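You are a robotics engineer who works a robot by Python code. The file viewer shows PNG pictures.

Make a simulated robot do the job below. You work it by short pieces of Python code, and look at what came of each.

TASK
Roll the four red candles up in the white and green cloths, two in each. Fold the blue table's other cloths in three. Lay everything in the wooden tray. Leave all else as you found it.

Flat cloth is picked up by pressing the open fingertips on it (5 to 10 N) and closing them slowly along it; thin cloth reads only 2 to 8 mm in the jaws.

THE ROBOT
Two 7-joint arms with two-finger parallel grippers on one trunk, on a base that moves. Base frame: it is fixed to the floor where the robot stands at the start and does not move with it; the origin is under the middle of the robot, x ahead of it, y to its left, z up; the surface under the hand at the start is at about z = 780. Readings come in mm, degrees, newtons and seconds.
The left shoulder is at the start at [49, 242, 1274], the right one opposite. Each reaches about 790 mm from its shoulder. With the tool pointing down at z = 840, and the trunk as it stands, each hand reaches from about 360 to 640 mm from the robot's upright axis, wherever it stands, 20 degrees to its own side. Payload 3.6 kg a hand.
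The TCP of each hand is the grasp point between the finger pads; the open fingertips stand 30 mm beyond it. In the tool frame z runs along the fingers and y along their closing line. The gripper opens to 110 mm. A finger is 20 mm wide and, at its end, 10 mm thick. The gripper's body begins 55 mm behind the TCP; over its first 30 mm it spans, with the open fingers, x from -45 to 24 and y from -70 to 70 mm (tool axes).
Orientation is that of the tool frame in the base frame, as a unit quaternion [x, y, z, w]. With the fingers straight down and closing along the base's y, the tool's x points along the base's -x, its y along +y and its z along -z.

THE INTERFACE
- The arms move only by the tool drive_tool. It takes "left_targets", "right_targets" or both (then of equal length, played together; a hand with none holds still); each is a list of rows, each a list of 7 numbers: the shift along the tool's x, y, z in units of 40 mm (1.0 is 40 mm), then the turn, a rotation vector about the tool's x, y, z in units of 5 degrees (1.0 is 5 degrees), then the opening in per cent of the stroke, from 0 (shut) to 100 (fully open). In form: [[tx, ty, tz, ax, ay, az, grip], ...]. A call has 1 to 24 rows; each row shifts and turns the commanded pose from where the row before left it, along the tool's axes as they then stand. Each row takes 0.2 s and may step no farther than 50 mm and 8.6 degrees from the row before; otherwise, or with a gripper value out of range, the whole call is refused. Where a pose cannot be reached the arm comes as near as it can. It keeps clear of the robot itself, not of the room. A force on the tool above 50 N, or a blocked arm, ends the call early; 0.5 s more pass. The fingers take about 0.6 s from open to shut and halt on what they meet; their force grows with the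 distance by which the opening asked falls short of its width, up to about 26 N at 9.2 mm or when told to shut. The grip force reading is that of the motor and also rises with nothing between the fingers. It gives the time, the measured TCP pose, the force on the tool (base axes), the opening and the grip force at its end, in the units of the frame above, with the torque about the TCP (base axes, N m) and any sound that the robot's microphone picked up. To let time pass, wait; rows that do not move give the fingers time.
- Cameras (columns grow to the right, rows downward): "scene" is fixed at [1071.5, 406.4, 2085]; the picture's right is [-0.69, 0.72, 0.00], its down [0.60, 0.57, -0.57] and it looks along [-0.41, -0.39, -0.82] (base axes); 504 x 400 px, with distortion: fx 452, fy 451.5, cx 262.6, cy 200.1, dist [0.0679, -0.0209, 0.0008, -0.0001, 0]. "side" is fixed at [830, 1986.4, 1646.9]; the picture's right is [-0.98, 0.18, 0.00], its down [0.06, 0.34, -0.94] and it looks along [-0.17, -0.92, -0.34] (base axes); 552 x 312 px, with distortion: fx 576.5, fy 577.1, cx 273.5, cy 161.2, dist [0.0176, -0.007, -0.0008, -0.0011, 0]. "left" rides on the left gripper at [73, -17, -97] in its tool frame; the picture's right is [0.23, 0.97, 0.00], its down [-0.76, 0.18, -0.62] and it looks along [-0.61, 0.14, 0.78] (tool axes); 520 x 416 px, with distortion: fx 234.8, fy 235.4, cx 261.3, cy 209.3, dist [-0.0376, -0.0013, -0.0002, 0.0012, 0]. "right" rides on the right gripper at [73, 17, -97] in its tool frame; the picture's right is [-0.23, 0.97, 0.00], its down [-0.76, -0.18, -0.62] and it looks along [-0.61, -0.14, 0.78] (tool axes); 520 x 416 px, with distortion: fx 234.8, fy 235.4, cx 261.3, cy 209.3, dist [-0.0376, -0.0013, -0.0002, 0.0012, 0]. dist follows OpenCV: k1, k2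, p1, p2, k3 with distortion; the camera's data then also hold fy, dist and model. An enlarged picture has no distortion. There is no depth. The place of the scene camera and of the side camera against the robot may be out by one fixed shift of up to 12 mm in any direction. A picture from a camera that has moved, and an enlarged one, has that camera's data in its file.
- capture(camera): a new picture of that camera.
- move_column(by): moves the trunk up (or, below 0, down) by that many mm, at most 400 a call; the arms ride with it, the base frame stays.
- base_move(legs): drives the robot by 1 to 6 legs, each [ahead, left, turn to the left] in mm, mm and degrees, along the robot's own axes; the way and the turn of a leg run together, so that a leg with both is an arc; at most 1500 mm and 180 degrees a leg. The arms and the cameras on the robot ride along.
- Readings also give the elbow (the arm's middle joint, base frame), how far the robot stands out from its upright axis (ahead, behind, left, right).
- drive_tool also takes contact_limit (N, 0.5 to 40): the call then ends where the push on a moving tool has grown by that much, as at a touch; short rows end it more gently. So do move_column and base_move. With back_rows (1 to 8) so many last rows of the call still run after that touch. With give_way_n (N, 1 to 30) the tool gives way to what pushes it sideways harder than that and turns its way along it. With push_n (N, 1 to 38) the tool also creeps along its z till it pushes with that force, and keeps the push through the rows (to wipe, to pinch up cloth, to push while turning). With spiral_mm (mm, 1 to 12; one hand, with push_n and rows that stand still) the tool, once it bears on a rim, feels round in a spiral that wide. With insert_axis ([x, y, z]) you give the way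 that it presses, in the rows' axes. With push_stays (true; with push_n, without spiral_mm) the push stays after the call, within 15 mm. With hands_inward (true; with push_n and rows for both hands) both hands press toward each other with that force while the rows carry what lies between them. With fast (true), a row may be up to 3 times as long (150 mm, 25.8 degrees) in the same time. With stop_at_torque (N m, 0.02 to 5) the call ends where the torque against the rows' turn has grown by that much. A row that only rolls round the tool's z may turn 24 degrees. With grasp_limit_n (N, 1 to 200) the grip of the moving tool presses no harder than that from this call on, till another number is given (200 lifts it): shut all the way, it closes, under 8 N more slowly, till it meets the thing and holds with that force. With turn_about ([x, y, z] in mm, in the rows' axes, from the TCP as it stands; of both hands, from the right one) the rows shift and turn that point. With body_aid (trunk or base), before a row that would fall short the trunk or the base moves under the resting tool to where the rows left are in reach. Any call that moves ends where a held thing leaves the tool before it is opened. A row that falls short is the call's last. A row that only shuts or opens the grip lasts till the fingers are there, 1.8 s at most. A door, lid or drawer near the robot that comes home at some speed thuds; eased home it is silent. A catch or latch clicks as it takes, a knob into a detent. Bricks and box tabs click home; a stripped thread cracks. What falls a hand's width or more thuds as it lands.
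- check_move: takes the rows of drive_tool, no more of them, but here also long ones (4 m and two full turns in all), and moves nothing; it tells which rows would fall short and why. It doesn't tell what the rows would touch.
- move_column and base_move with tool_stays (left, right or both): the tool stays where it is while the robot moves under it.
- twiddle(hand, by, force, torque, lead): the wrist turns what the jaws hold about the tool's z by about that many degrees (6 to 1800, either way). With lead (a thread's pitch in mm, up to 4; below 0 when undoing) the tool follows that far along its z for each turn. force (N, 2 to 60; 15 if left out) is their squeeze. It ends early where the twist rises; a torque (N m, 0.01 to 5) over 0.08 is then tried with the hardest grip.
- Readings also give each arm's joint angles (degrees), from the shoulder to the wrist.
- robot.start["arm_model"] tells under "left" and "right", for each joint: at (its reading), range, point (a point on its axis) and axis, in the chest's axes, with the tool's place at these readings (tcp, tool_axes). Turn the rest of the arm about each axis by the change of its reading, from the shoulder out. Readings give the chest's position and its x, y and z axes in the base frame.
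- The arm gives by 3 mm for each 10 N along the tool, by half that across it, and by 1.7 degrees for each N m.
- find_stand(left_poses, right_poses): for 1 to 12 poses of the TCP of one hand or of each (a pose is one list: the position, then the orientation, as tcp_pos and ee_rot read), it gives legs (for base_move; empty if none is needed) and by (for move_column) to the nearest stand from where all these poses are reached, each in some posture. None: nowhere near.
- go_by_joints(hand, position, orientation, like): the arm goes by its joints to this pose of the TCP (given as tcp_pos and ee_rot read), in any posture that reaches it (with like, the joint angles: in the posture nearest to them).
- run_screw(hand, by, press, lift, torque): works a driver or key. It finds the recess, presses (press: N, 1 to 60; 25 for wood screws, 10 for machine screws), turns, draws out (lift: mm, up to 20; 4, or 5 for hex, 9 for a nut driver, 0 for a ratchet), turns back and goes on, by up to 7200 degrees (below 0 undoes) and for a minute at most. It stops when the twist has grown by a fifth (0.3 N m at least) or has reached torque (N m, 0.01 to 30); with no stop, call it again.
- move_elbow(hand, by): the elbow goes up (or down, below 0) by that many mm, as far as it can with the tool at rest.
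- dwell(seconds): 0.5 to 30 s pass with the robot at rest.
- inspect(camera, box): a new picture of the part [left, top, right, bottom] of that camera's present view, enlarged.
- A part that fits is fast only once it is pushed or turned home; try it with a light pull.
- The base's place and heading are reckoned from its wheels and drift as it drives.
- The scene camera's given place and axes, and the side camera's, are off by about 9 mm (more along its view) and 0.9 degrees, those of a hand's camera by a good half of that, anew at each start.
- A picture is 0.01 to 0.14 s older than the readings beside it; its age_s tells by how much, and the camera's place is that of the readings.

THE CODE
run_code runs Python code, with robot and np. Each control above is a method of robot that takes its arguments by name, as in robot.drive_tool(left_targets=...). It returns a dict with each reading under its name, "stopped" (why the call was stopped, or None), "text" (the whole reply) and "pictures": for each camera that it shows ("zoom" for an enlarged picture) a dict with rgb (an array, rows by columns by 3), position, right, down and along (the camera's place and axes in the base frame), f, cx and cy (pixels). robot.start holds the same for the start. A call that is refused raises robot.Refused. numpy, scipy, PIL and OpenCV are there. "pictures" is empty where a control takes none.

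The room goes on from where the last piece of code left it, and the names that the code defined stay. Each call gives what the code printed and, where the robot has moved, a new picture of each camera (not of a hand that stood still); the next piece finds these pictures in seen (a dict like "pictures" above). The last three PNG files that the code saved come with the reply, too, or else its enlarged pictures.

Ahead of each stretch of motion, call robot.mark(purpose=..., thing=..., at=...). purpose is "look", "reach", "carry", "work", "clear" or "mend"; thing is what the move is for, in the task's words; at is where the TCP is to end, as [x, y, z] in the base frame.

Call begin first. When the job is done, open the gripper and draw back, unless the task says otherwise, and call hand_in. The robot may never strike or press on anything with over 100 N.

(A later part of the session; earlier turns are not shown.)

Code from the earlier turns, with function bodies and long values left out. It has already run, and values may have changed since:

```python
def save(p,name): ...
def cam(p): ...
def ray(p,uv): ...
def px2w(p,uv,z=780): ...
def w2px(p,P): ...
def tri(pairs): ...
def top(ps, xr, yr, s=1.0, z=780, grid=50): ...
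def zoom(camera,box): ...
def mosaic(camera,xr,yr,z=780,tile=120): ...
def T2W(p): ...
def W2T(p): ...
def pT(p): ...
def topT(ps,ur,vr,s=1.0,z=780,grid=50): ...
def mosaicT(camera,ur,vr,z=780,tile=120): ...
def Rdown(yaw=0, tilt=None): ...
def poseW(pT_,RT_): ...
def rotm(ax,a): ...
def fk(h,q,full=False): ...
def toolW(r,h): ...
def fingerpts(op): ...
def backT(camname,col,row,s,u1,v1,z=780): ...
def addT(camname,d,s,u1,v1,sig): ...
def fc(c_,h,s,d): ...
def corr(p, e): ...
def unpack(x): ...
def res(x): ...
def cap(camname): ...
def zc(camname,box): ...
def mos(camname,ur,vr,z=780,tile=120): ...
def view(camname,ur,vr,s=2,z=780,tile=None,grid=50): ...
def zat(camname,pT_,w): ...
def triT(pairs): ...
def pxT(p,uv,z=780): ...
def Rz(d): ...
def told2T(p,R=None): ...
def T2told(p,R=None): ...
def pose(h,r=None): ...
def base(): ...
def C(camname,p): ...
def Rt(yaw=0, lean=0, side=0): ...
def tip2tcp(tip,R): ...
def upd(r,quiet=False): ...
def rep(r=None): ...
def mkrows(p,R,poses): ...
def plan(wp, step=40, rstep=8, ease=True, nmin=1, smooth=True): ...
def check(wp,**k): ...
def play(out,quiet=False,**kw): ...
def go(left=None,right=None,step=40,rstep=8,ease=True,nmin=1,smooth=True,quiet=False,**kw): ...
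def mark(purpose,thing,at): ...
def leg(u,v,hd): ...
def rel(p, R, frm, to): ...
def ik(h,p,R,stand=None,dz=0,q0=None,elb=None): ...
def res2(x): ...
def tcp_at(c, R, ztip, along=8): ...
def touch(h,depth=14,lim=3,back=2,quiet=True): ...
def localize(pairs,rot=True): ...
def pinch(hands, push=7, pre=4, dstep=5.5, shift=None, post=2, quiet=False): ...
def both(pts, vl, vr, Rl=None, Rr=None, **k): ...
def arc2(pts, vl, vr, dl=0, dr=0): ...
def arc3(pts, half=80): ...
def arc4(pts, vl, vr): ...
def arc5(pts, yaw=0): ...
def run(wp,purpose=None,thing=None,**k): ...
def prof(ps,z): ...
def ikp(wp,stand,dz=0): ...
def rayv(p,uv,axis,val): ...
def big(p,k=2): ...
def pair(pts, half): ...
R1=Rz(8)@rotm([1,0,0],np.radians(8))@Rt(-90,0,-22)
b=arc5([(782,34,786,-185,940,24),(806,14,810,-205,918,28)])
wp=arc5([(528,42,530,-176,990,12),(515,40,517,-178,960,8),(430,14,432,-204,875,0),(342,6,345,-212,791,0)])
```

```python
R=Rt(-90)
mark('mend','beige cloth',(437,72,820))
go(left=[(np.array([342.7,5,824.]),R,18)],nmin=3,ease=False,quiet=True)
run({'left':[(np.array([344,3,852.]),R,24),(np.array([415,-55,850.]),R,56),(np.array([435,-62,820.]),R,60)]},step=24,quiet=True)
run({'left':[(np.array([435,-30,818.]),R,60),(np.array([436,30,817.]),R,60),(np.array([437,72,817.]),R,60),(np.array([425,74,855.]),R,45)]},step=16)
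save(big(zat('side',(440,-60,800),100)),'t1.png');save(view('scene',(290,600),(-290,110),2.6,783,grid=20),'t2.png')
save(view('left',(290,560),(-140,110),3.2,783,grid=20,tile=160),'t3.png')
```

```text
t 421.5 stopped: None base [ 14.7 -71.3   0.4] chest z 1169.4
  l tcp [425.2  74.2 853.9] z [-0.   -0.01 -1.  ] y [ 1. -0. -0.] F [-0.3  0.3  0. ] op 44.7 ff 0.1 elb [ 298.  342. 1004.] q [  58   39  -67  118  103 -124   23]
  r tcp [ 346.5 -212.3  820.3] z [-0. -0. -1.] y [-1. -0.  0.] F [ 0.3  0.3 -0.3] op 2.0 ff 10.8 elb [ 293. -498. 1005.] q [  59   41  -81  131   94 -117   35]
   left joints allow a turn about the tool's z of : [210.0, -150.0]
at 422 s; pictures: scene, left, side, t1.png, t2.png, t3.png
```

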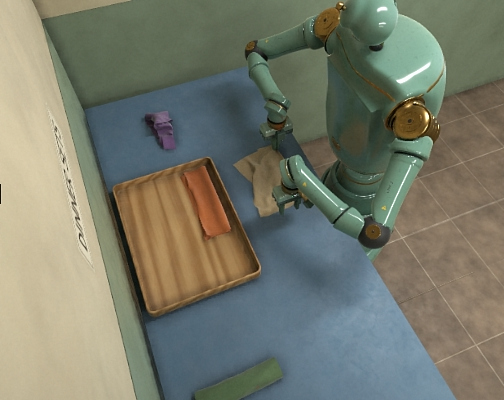

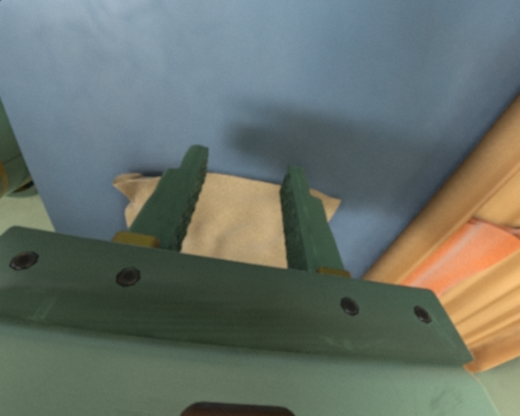

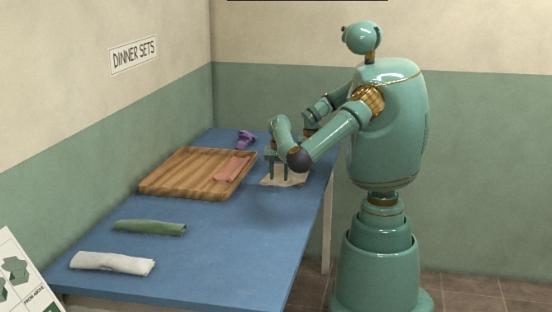

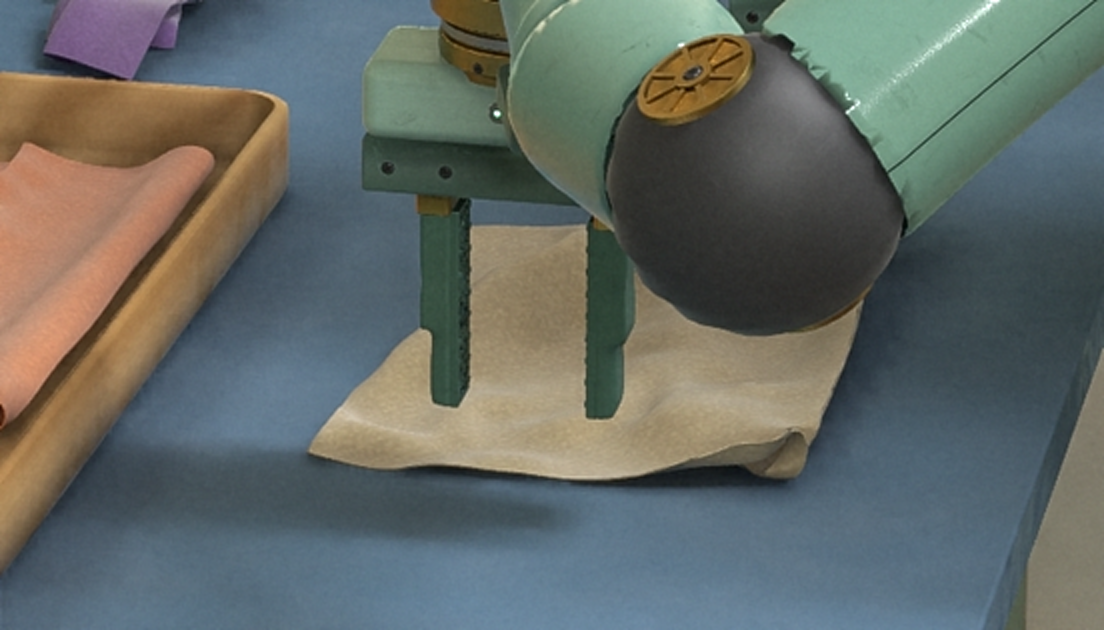

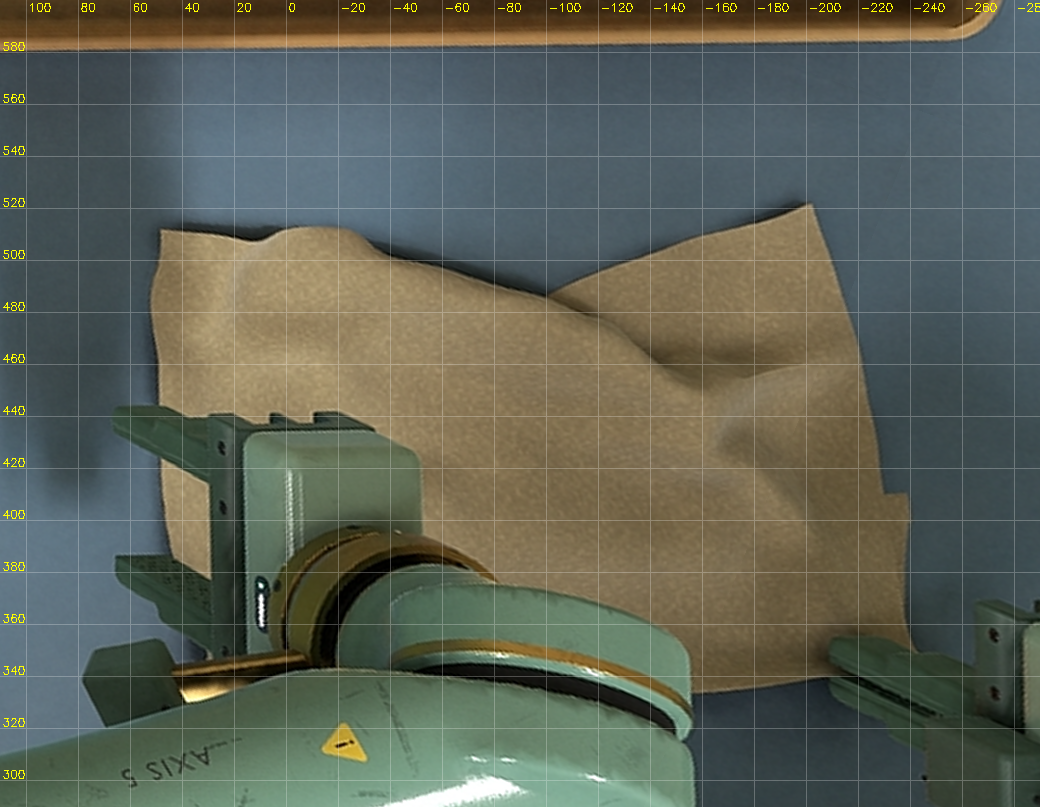

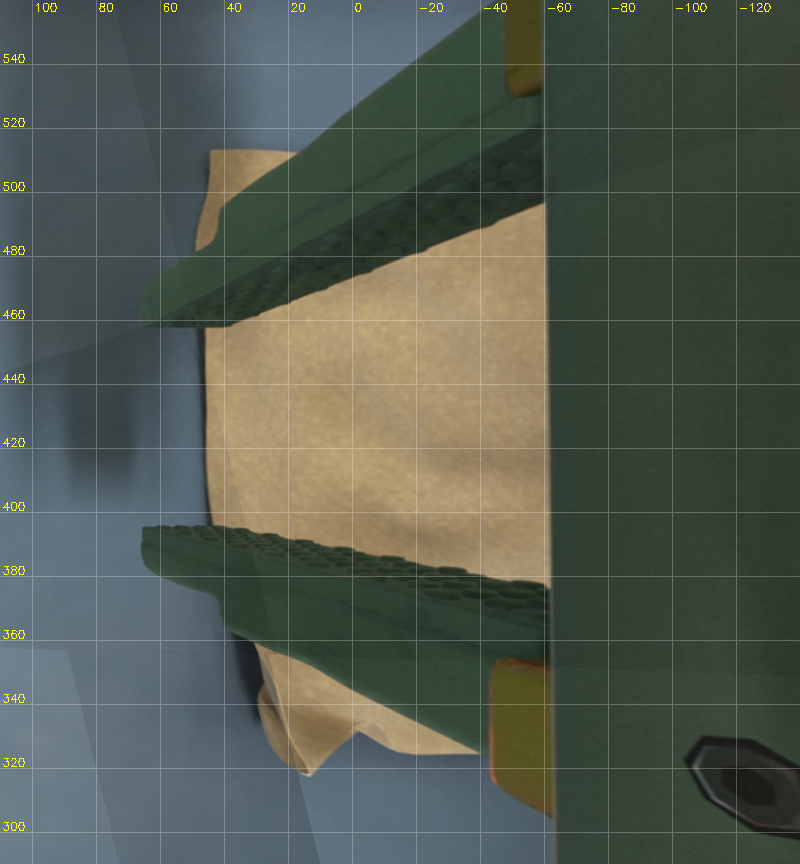

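```python
R=Rt(-90)
run({'left':[(np.array([345,25,852.]),R,36),(np.array([330,18,838.]),R,36),(np.array([329,18,821.]),R,36)]},'mend','beige cloth',step=24,quiet=True)
save(big(zc('left',(150,70,370,246))),'t1.png')
pinch(['left'],push=5,pre=3)
save(big(zc('left',(150,70,370,246))),'t2.png')
```

```text
t 428.7 stopped: None base [ 14.7 -71.3   0.4] chest z 1169.4
  l tcp [328.9  18.  814.6] z [ 0.01  0.   -1.  ] y [ 1.   -0.    0.01] F [-0.7  0.8  4.6] op 2.0 ff 26.2 elb [289. 311. 966.] q [  52   32  -79  128   92 -125   41]
  r tcp [ 346.2 -212.3  820.4] z [-0. -0. -1.] y [-1. -0.  0.] F [ 0.3  0.5 -0.2] op 2.0 ff 10.1 elb [ 293. -498. 1005.] q [  59   41  -81  131   94 -117   35]
   left_mean force : [-0.12, 0.22, 3.85]
   right_mean force : [0.42, 0.31, -0.16]
   left joints allow a turn about the tool's z of : [210.0, -130.0]
at 429 s; pictures: scene, left, side, t1.png, t2.png
```

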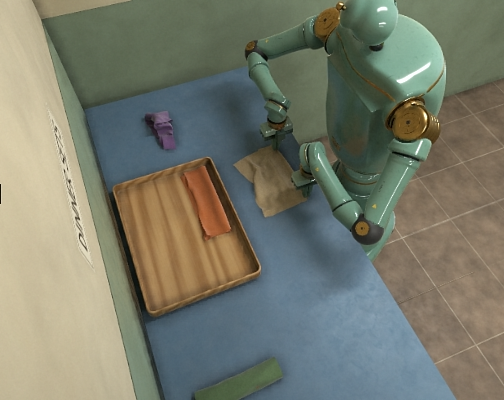

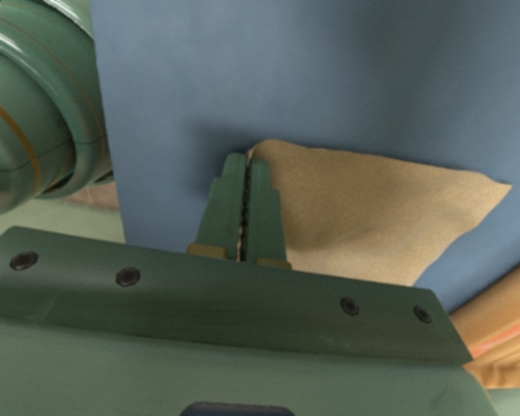

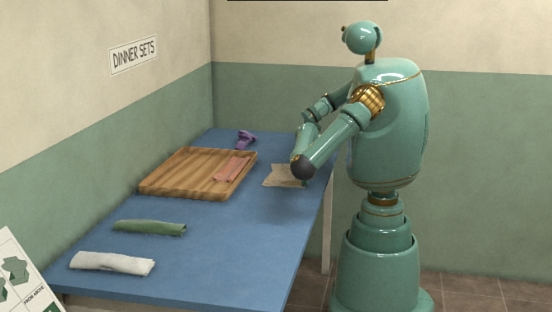

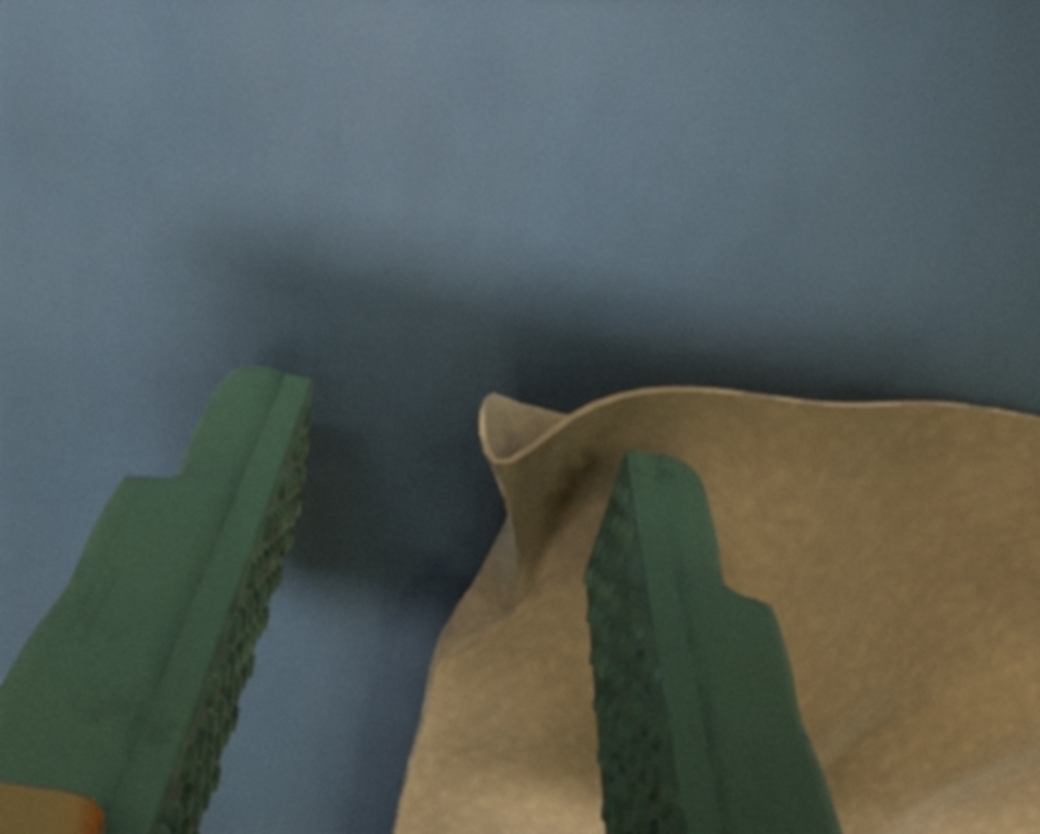

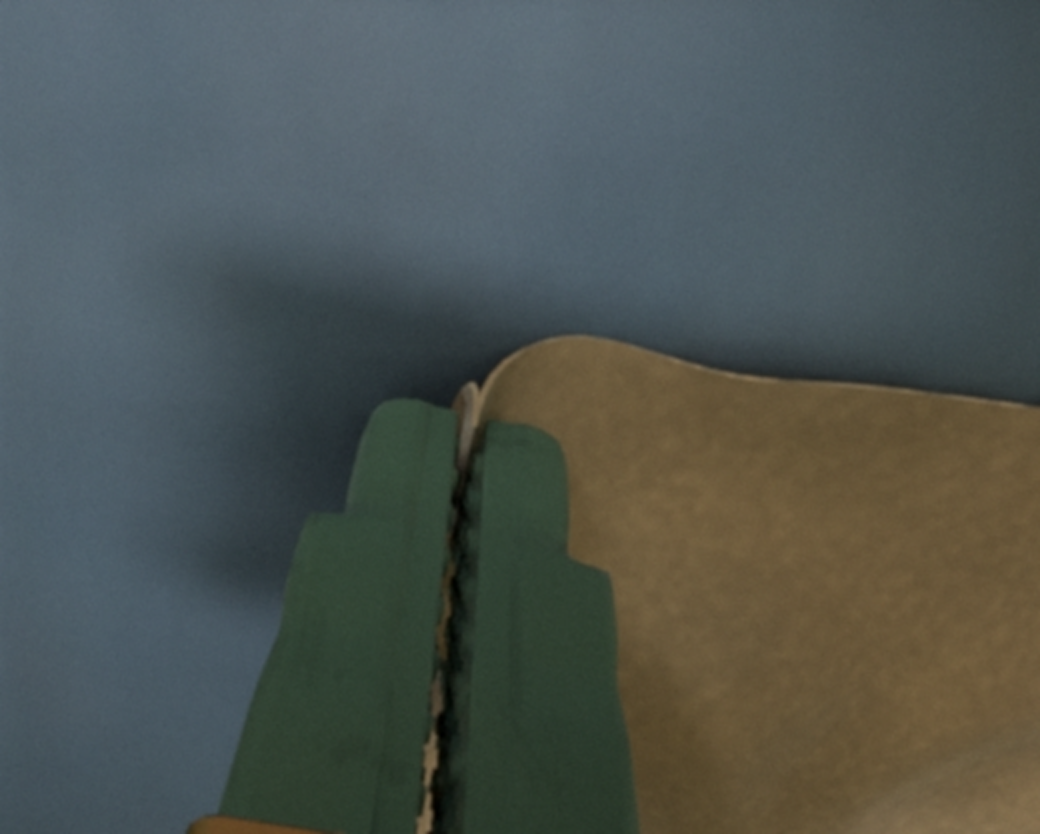

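```python
wp=arc5([(335,18,347,-212,803,0),(420,20,424,-210.5,890,0),(515,24,517,-207,1025,18)])
run(wp,'carry','beige cloth',step=26)
upd(robot.base_move(legs=[leg(78,-78,0)]))
save(big(zat('side',(580,-90,920),100)),'t1.png');save(big(zat('scene',(580,-90,920),130)),'t2.png')
```

```text
t 431.9 stopped: None base [ 14.7 -71.3   0.4] chest z 1169.4
  l tcp [ 506.    24.8 1051.5] z [ 0.31 -0.   -0.95] y [0.95 0.   0.31] F [-0.   0.3  0.1] op 1.9 ff 26.2 elb [ 377.  297. 1127.] q [  89   29  -67  114  121 -136   37]
  r tcp [ 507.  -207.4 1053.8] z [ 0.31 -0.   -0.95] y [-0.95 -0.01 -0.31] F [ 0.   0.  -0.7] op 2.0 ff 10.5 elb [ 366. -475. 1155.] q [  95   36  -71  116  122 -129   32]
   left joints allow a turn about the tool's z of : [220.0, -150.0]
   right joints allow a turn about the tool's z of : [150.0, -220.0]
t 433.5 stopped: None base [ 76.3 -81.8  -0.3] chest z 1169.3
  l tcp [ 569.1   13.6 1052.7] z [ 0.31 -0.   -0.95] y [ 0.95 -0.01  0.31] F [-0.3  0.4  0.2] op 1.9 ff 26.8 elb [ 445.  286. 1128.] q [  89   29  -67  114  121 -136   38]
  r tcp [ 569.1 -217.7 1054.3] z [ 0.31 -0.01 -0.95] y [-0.95  0.   -0.31] F [-0.   0.5 -0.9] op 2.0 ff 10.0 elb [ 427. -485. 1155.] q [  95   36  -71  116  122 -129   32]
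at 434 s; pictures: scene, right, left, side, t1.png, t2.png
```

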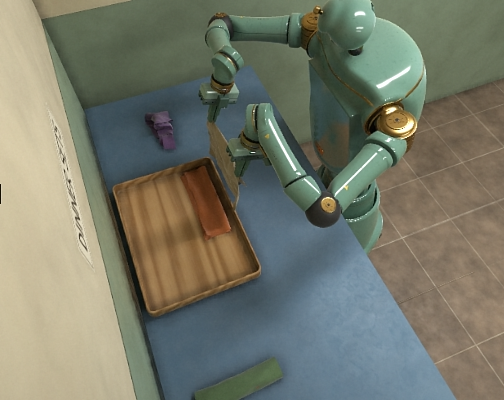

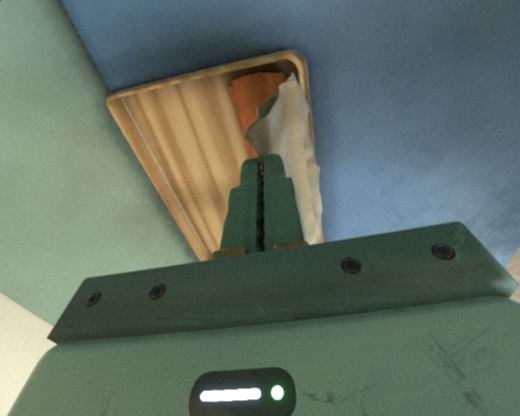

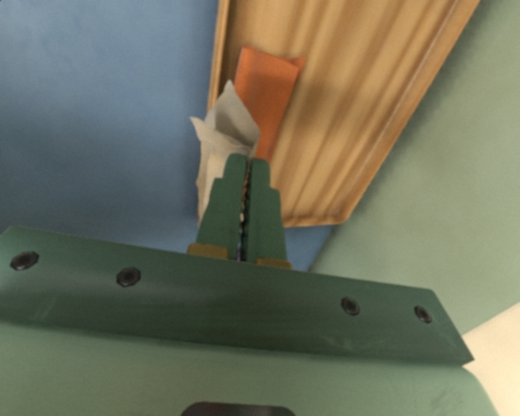

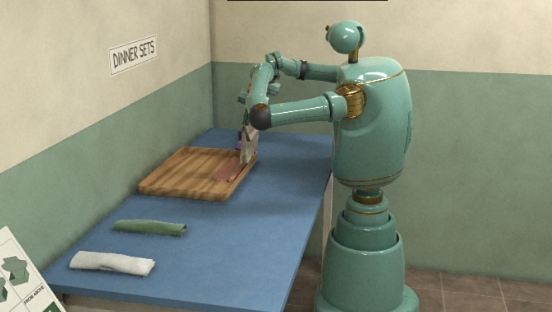

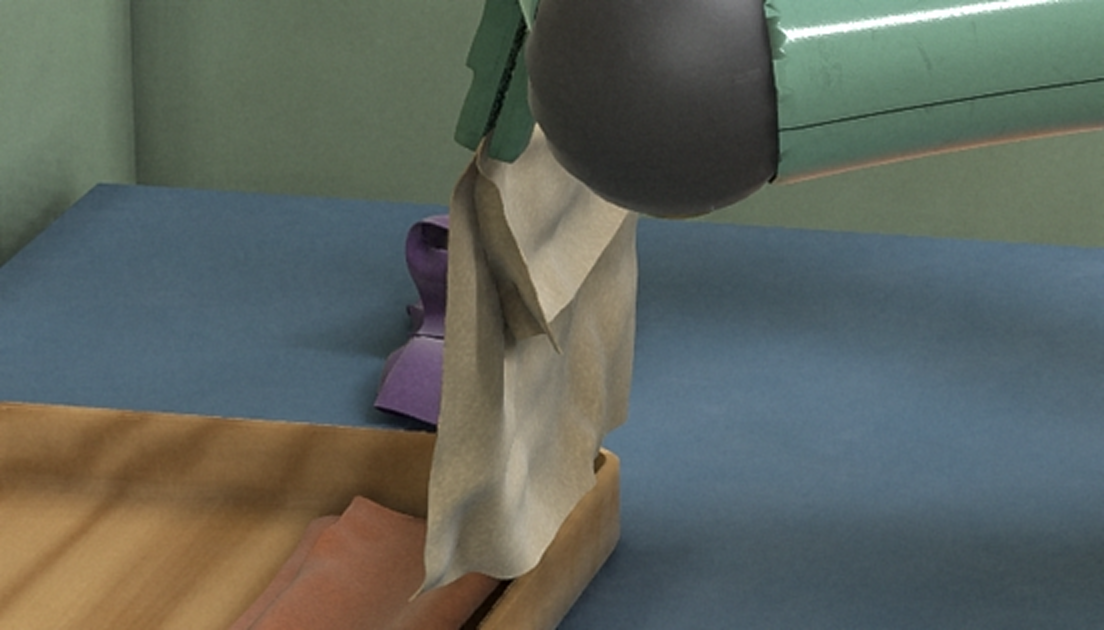

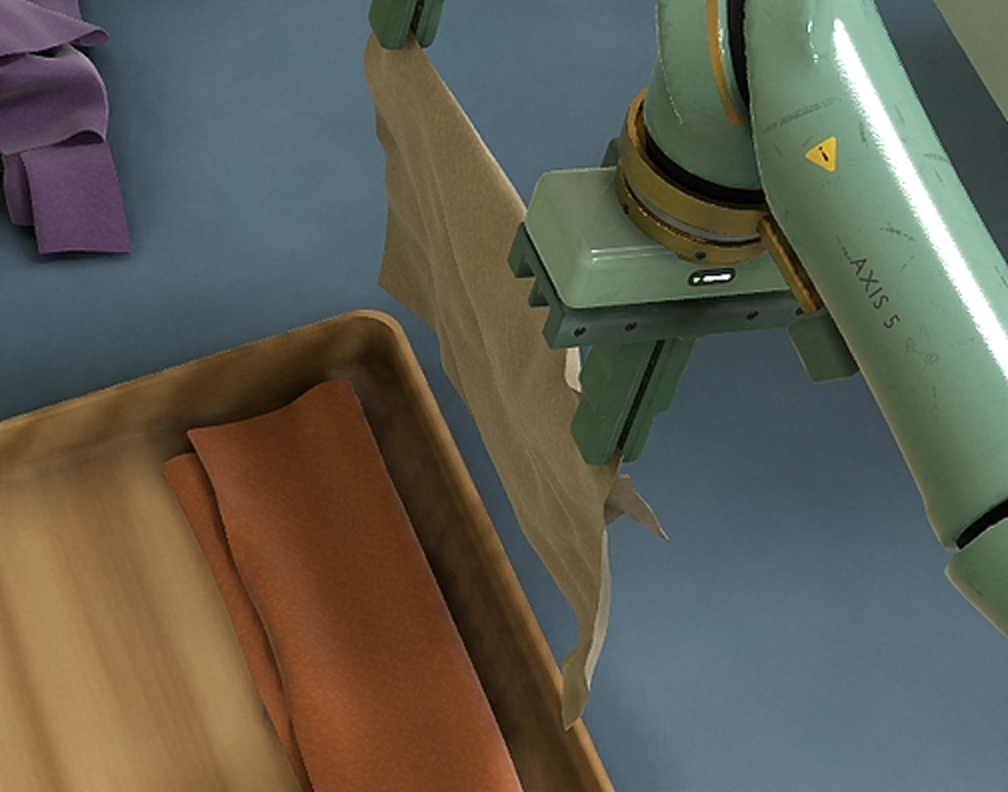

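```python
wp=arc5([(720,26,724,-208,1018,24),(800,31,804,-205,982,29)])
run(wp,'carry','beige cloth',step=22)
w2=arc5([(810,31,814,-205,966,31),(826,31,830,-205,953,35),(864,31,868,-205,915,46),(906,31,910,-205,870,58)])
check(w2)
save(big(zat('side',(800,-90,890),100)),'t1.png');save(big(zat('scene',(800,-90,890),130)),'t2.png')
```

```text
t 438.1 stopped: None base [ 76.4 -81.8  -0.3] chest z 1170.3
  l tcp [ 786.2   31.5 1007.7] z [ 0.49  0.   -0.87] y [ 0.87 -0.    0.49] F [-0.5  0.1  0.3] op 2.0 ff 25.6 elb [ 460.  197. 1086.] q [  81   12  -52   63   71 -105  -20]
  r tcp [ 790.3 -204.5 1007.2] z [ 0.48  0.   -0.88] y [-0.88  0.   -0.48] F [-0.4  0.2 -0.5] op 2.0 ff 10.8 elb [ 461. -370. 1108.] q [  86   13  -60   62   77 -101  -19]
   left joints allow a turn about the tool's z of : [150.0, -220.0]
   right joints allow a turn about the tool's z of : [220.0, -150.0]
5 rows: every row is in reach
at 439 s; pictures: scene, right, left, side, t1.png, t2.png
```

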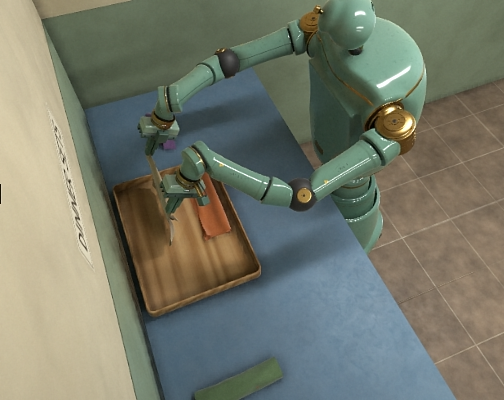

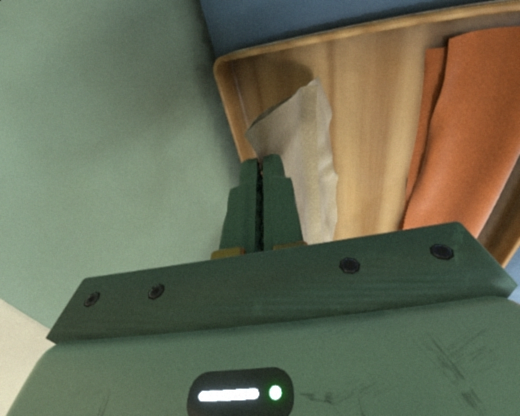

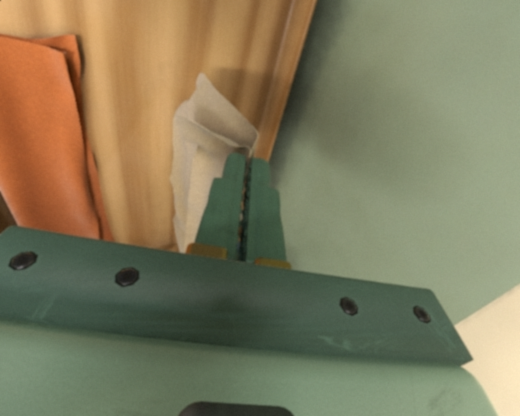

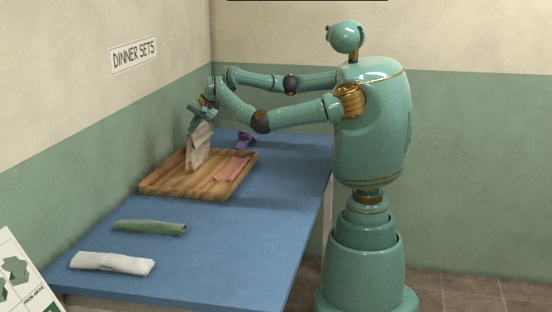

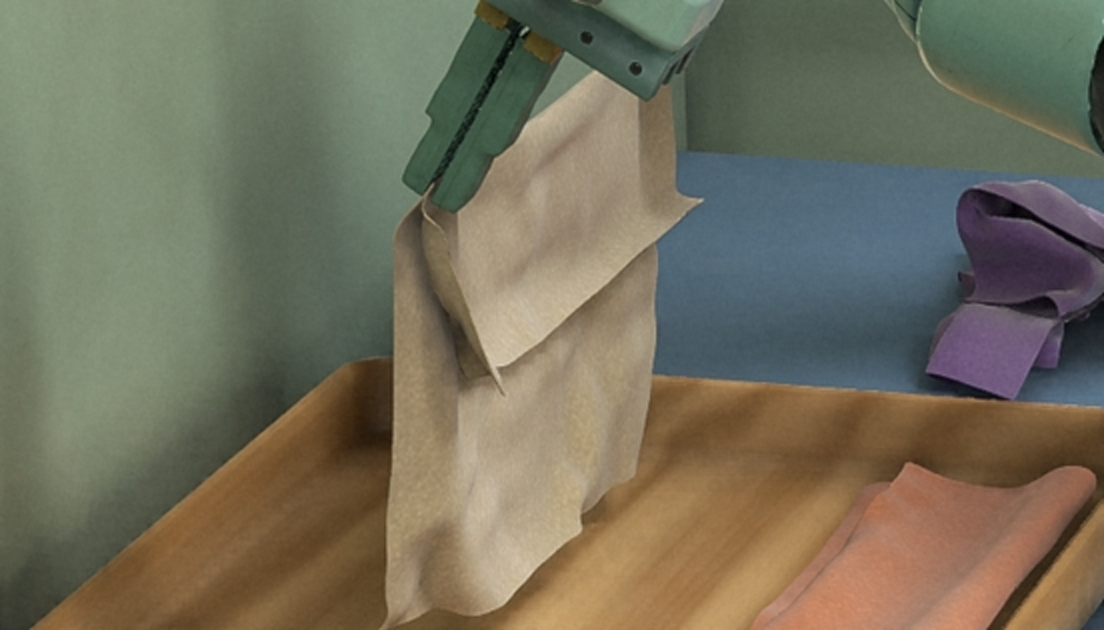

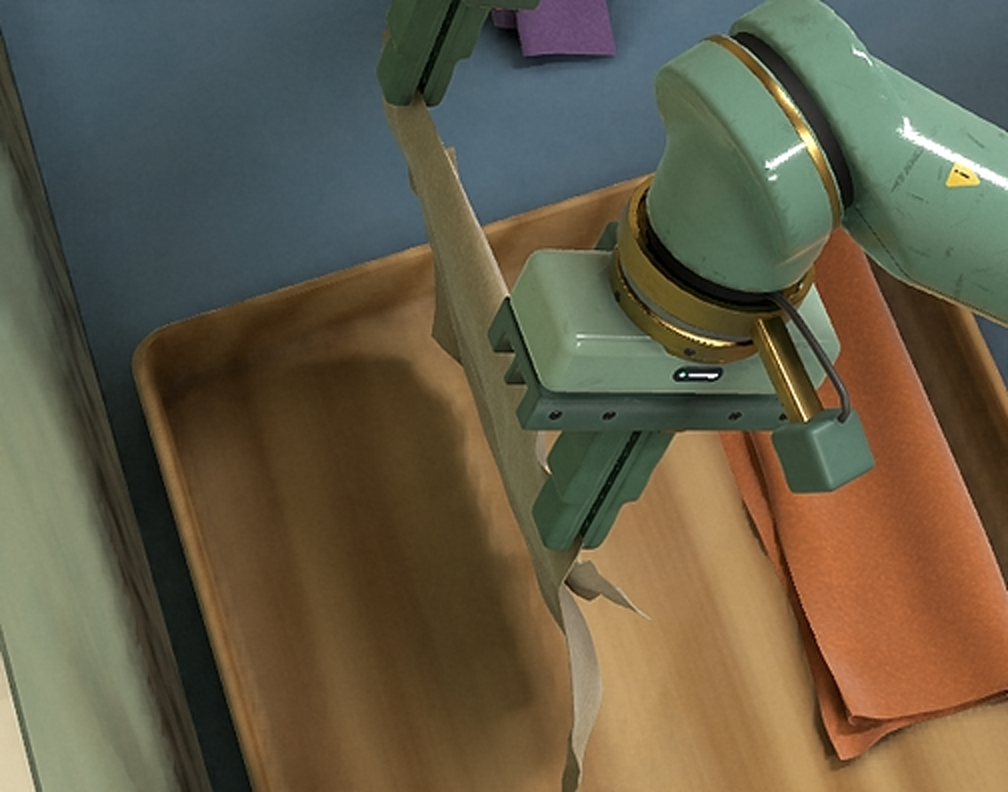

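```python
w2=arc5([(810,31,814,-205,968,31),(834,31,838,-205,952,37),(870,31,874,-205,914,47),(906,31,910,-205,872,58)])
run(w2,'work','beige cloth',step=12,rstep=4)
save(big(zat('side',(860,-90,830),100)),'t1.png');save(view('scene',(720,960),(-280,110),2.6,785,grid=20),'t2.png')
save(np.hstack([view('left',(760,960),(-60,110),3,785,grid=20,tile=160),view('right',(760,960),(-280,-110),3,785,grid=20,tile=160)]),'t3.png')
```

```text
t 442.6 stopped: None base [ 76.4 -81.8  -0.3] chest z 1170.3
  l tcp [880.4  30.8 887.5] z [ 0.85  0.   -0.53] y [0.53 0.   0.85] F [-0.3  0.2  0.2] op 2.0 ff 25.7 elb [ 450.  134. 1052.] q [ 75   0 -66  27  24 -37 -28]
  r tcp [ 884.8 -204.6  888.2] z [ 0.85  0.01 -0.53] y [-0.53 -0.   -0.85] F [ 0.  -0.3 -0.7] op 2.1 ff 10.9 elb [ 451. -307. 1059.] q [ 77   2 -72  30  29 -37 -26]
   left joints allow a turn about the tool's z of : [170.0, -250.0]
   right joints allow a turn about the tool's z of : [260.0, -170.0]
at 443 s; pictures: scene, right, left, side, t1.png, t2.png, t3.png
```

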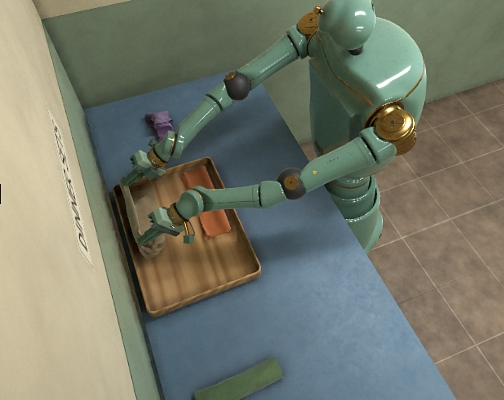

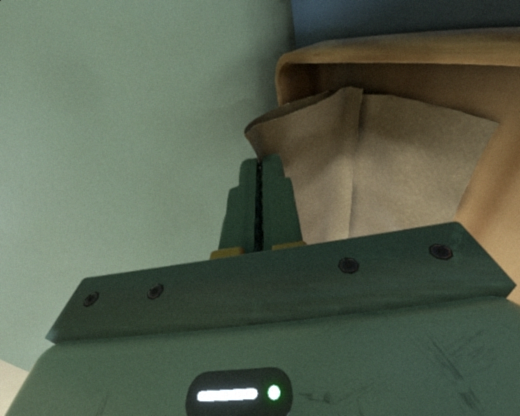

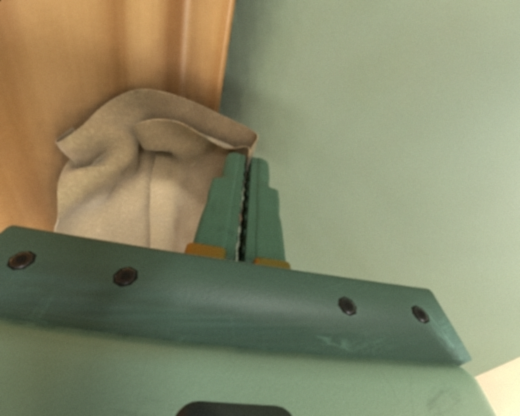

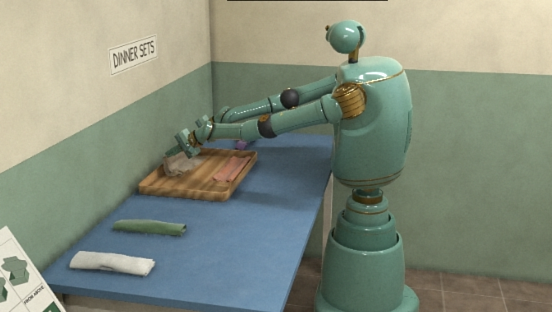

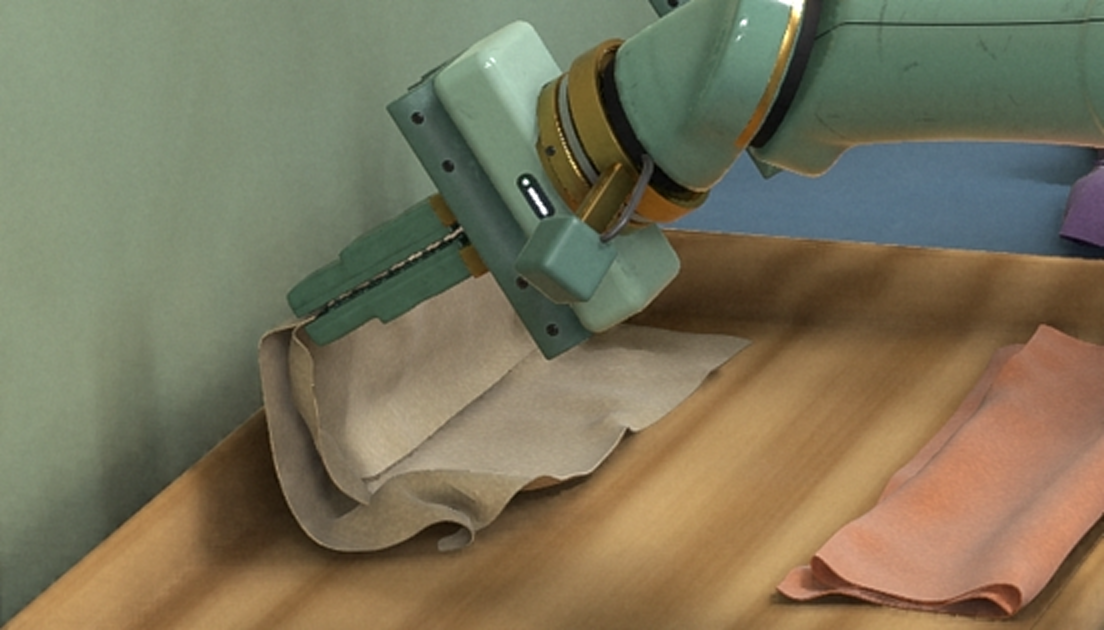

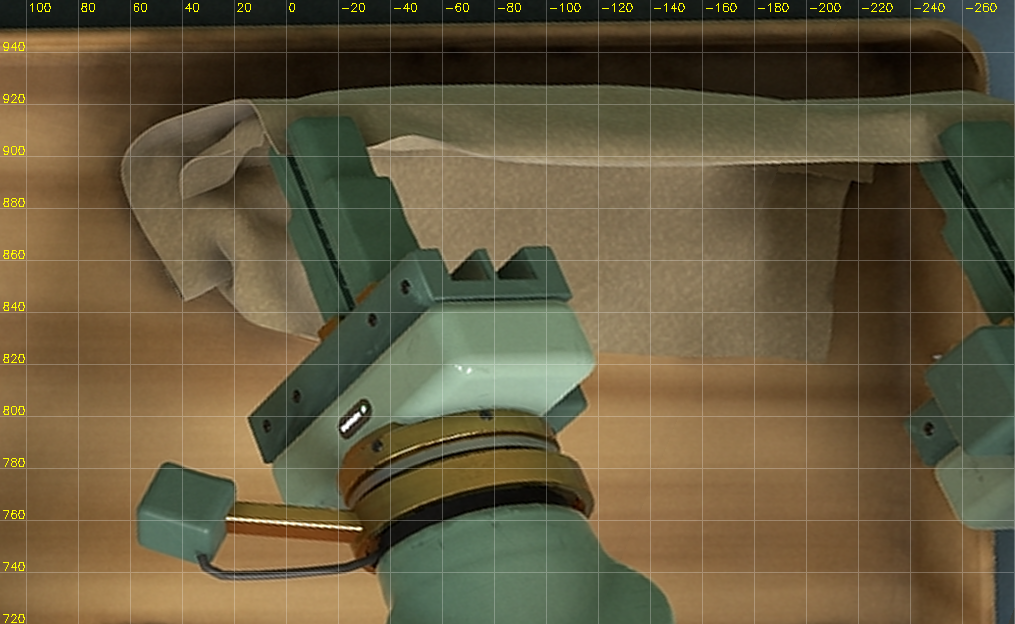

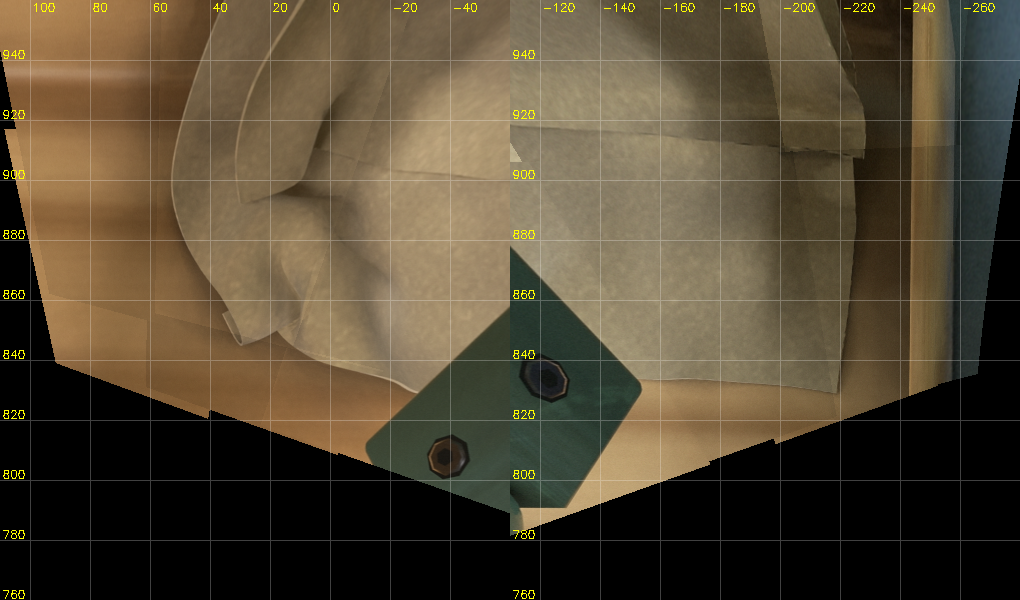

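```python
w=arc5([(865,31,869,-205,922,45),(805,33,809,-203,982,31),(742,35,746,-201,984,22)])
run(w,'mend','beige cloth',step=24,rstep=6,quiet=True)
save(big(zat('side',(760,-50,850),90)),'t1.png')
w=arc5([(752,35,756,-201,968,23),(790,33,794,-203,958,29),(836,31,840,-205,949,37)])
run(w,'mend','beige cloth',step=14,rstep=4)
save(big(zat('side',(820,-50,830),90)),'t2.png');save(big(zat('scene',(820,-20,800),90)),'t3.png')
```

```text
t 448.4 stopped: None base [ 76.4 -81.8  -0.3] chest z 1169.1
  l tcp [817.4  30.3 973. ] z [ 0.6 -0.  -0.8] y [ 0.8 -0.   0.6] F [-0.3  0.2  0.3] op 1.9 ff 26.1 elb [ 456.  189. 1067.] q [ 78  10 -53  58  57 -88 -28]
  r tcp [ 822.  -204.1  973.4] z [ 0.6 -0.  -0.8] y [-0.8  0.  -0.6] F [-0.1 -0.2 -0.5] op 2.0 ff 10.6 elb [ 459. -359. 1086.] q [ 82  11 -60  57  62 -86 -26]
   left joints allow a turn about the tool's z of : [150.0, -230.0]
   right joints allow a turn about the tool's z of : [230.0, -150.0]
at 449 s; pictures: scene, right, left, side, t1.png, t2.png, t3.png
```

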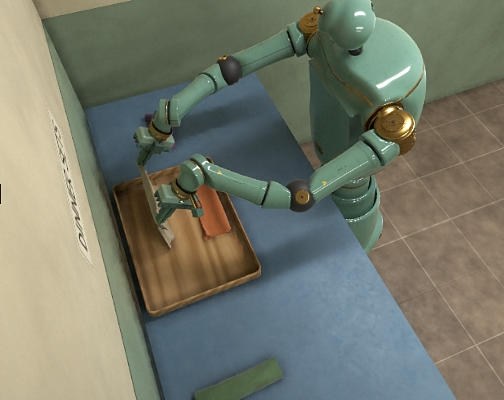

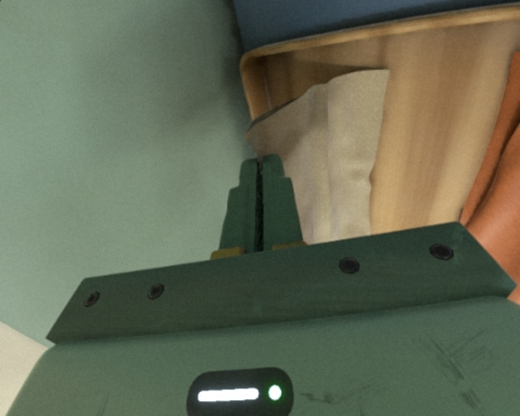

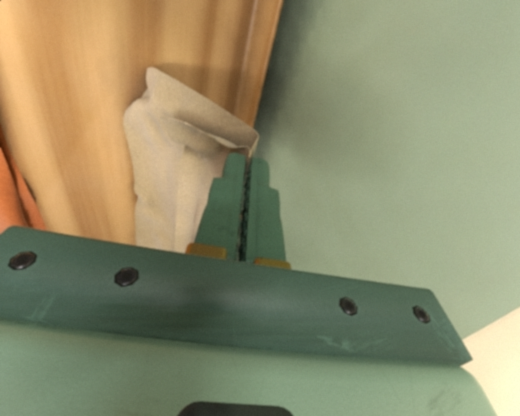

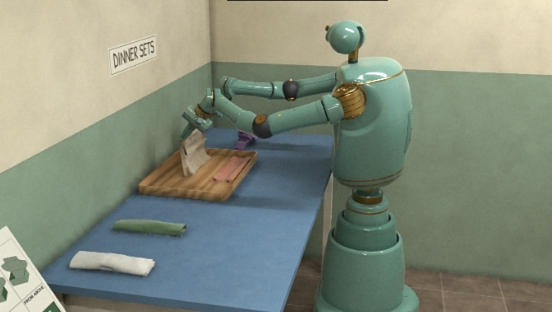

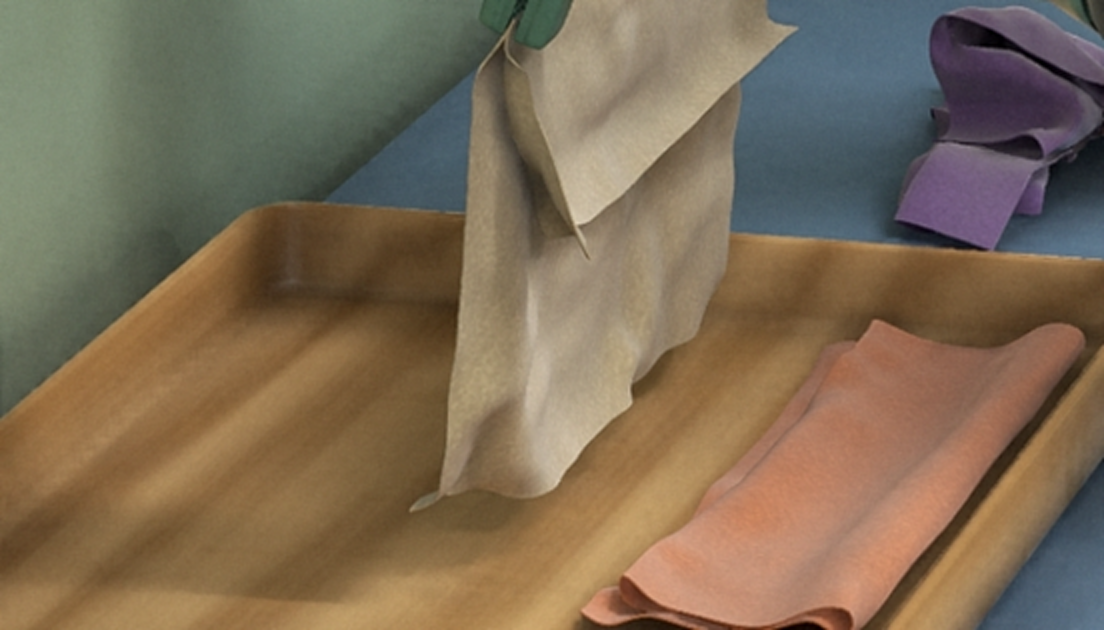

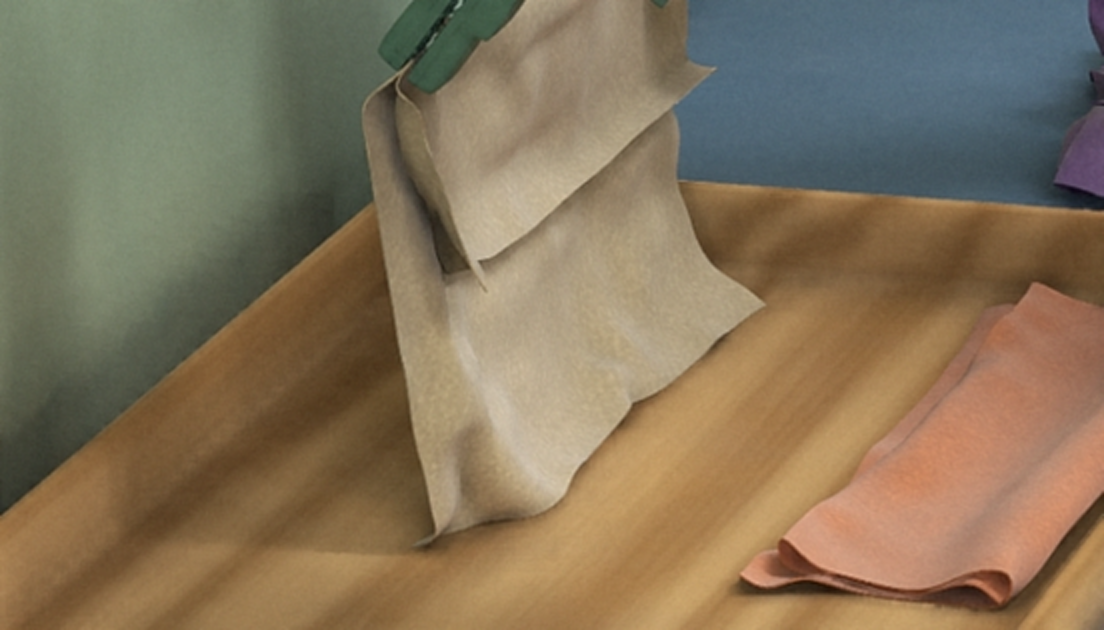

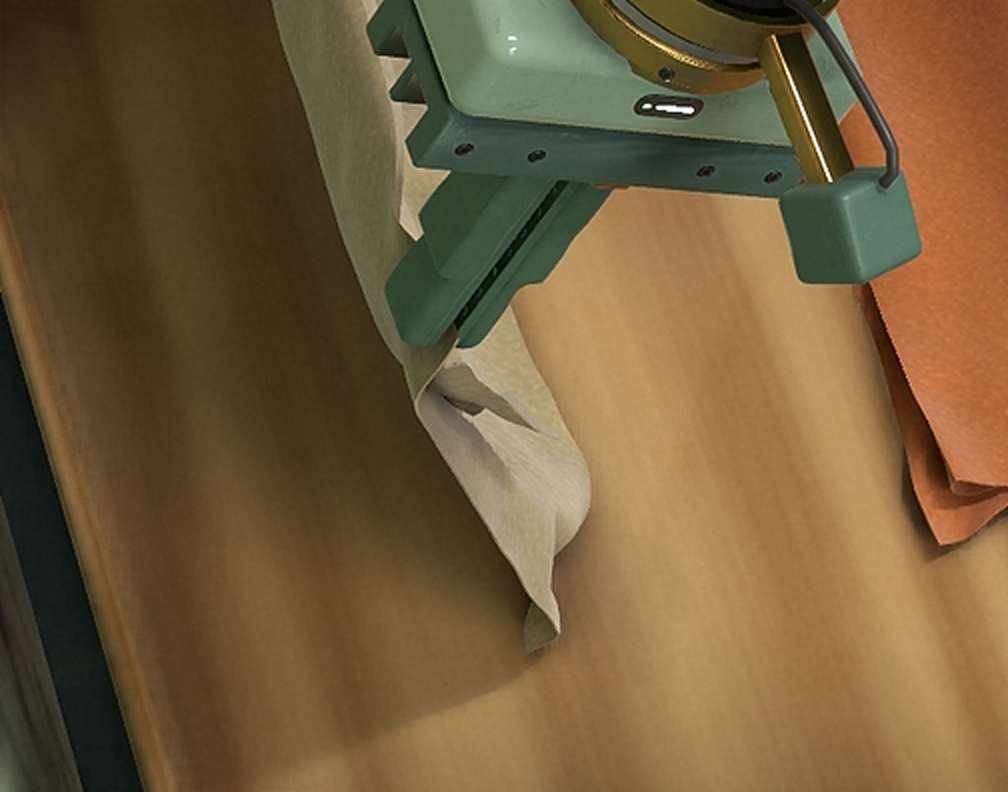

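```python
w=arc5([(866,31,870,-205,932,45),(906,31,910,-205,873,58)])
run(w,'work','beige cloth',step=12,rstep=4)
save(big(zat('side',(860,-90,830),100)),'t1.png');save(view('scene',(720,960),(-280,110),2.6,785,grid=20),'t2.png')
save(np.hstack([view('left',(760,960),(-60,110),3,785,grid=20,tile=160),view('right',(760,960),(-280,-110),3,785,grid=20,tile=160)]),'t3.png')
```

```text
t 451.1 stopped: None base [ 76.4 -81.8  -0.3] chest z 1169.2
  l tcp [880.5  30.9 889. ] z [ 0.85 -0.   -0.53] y [ 0.53 -0.    0.85] F [-0.3  0.3  0.5] op 2.0 ff 25.7 elb [ 450.  136. 1048.] q [ 75   1 -63  29  23 -38 -28]
  r tcp [ 884.2 -205.1  888.9] z [ 0.85  0.01 -0.53] y [-0.53  0.   -0.85] F [ 0.3  0.1 -0.3] op 2.1 ff 11.2 elb [ 451. -311. 1055.] q [ 77   2 -70  31  27 -38 -26]
   left joints allow a turn about the tool's z of : [170.0, -260.0]
   right joints allow a turn about the tool's z of : [260.0, -170.0]
at 452 s; pictures: scene, right, left, side, t1.png, t2.png, t3.png
```

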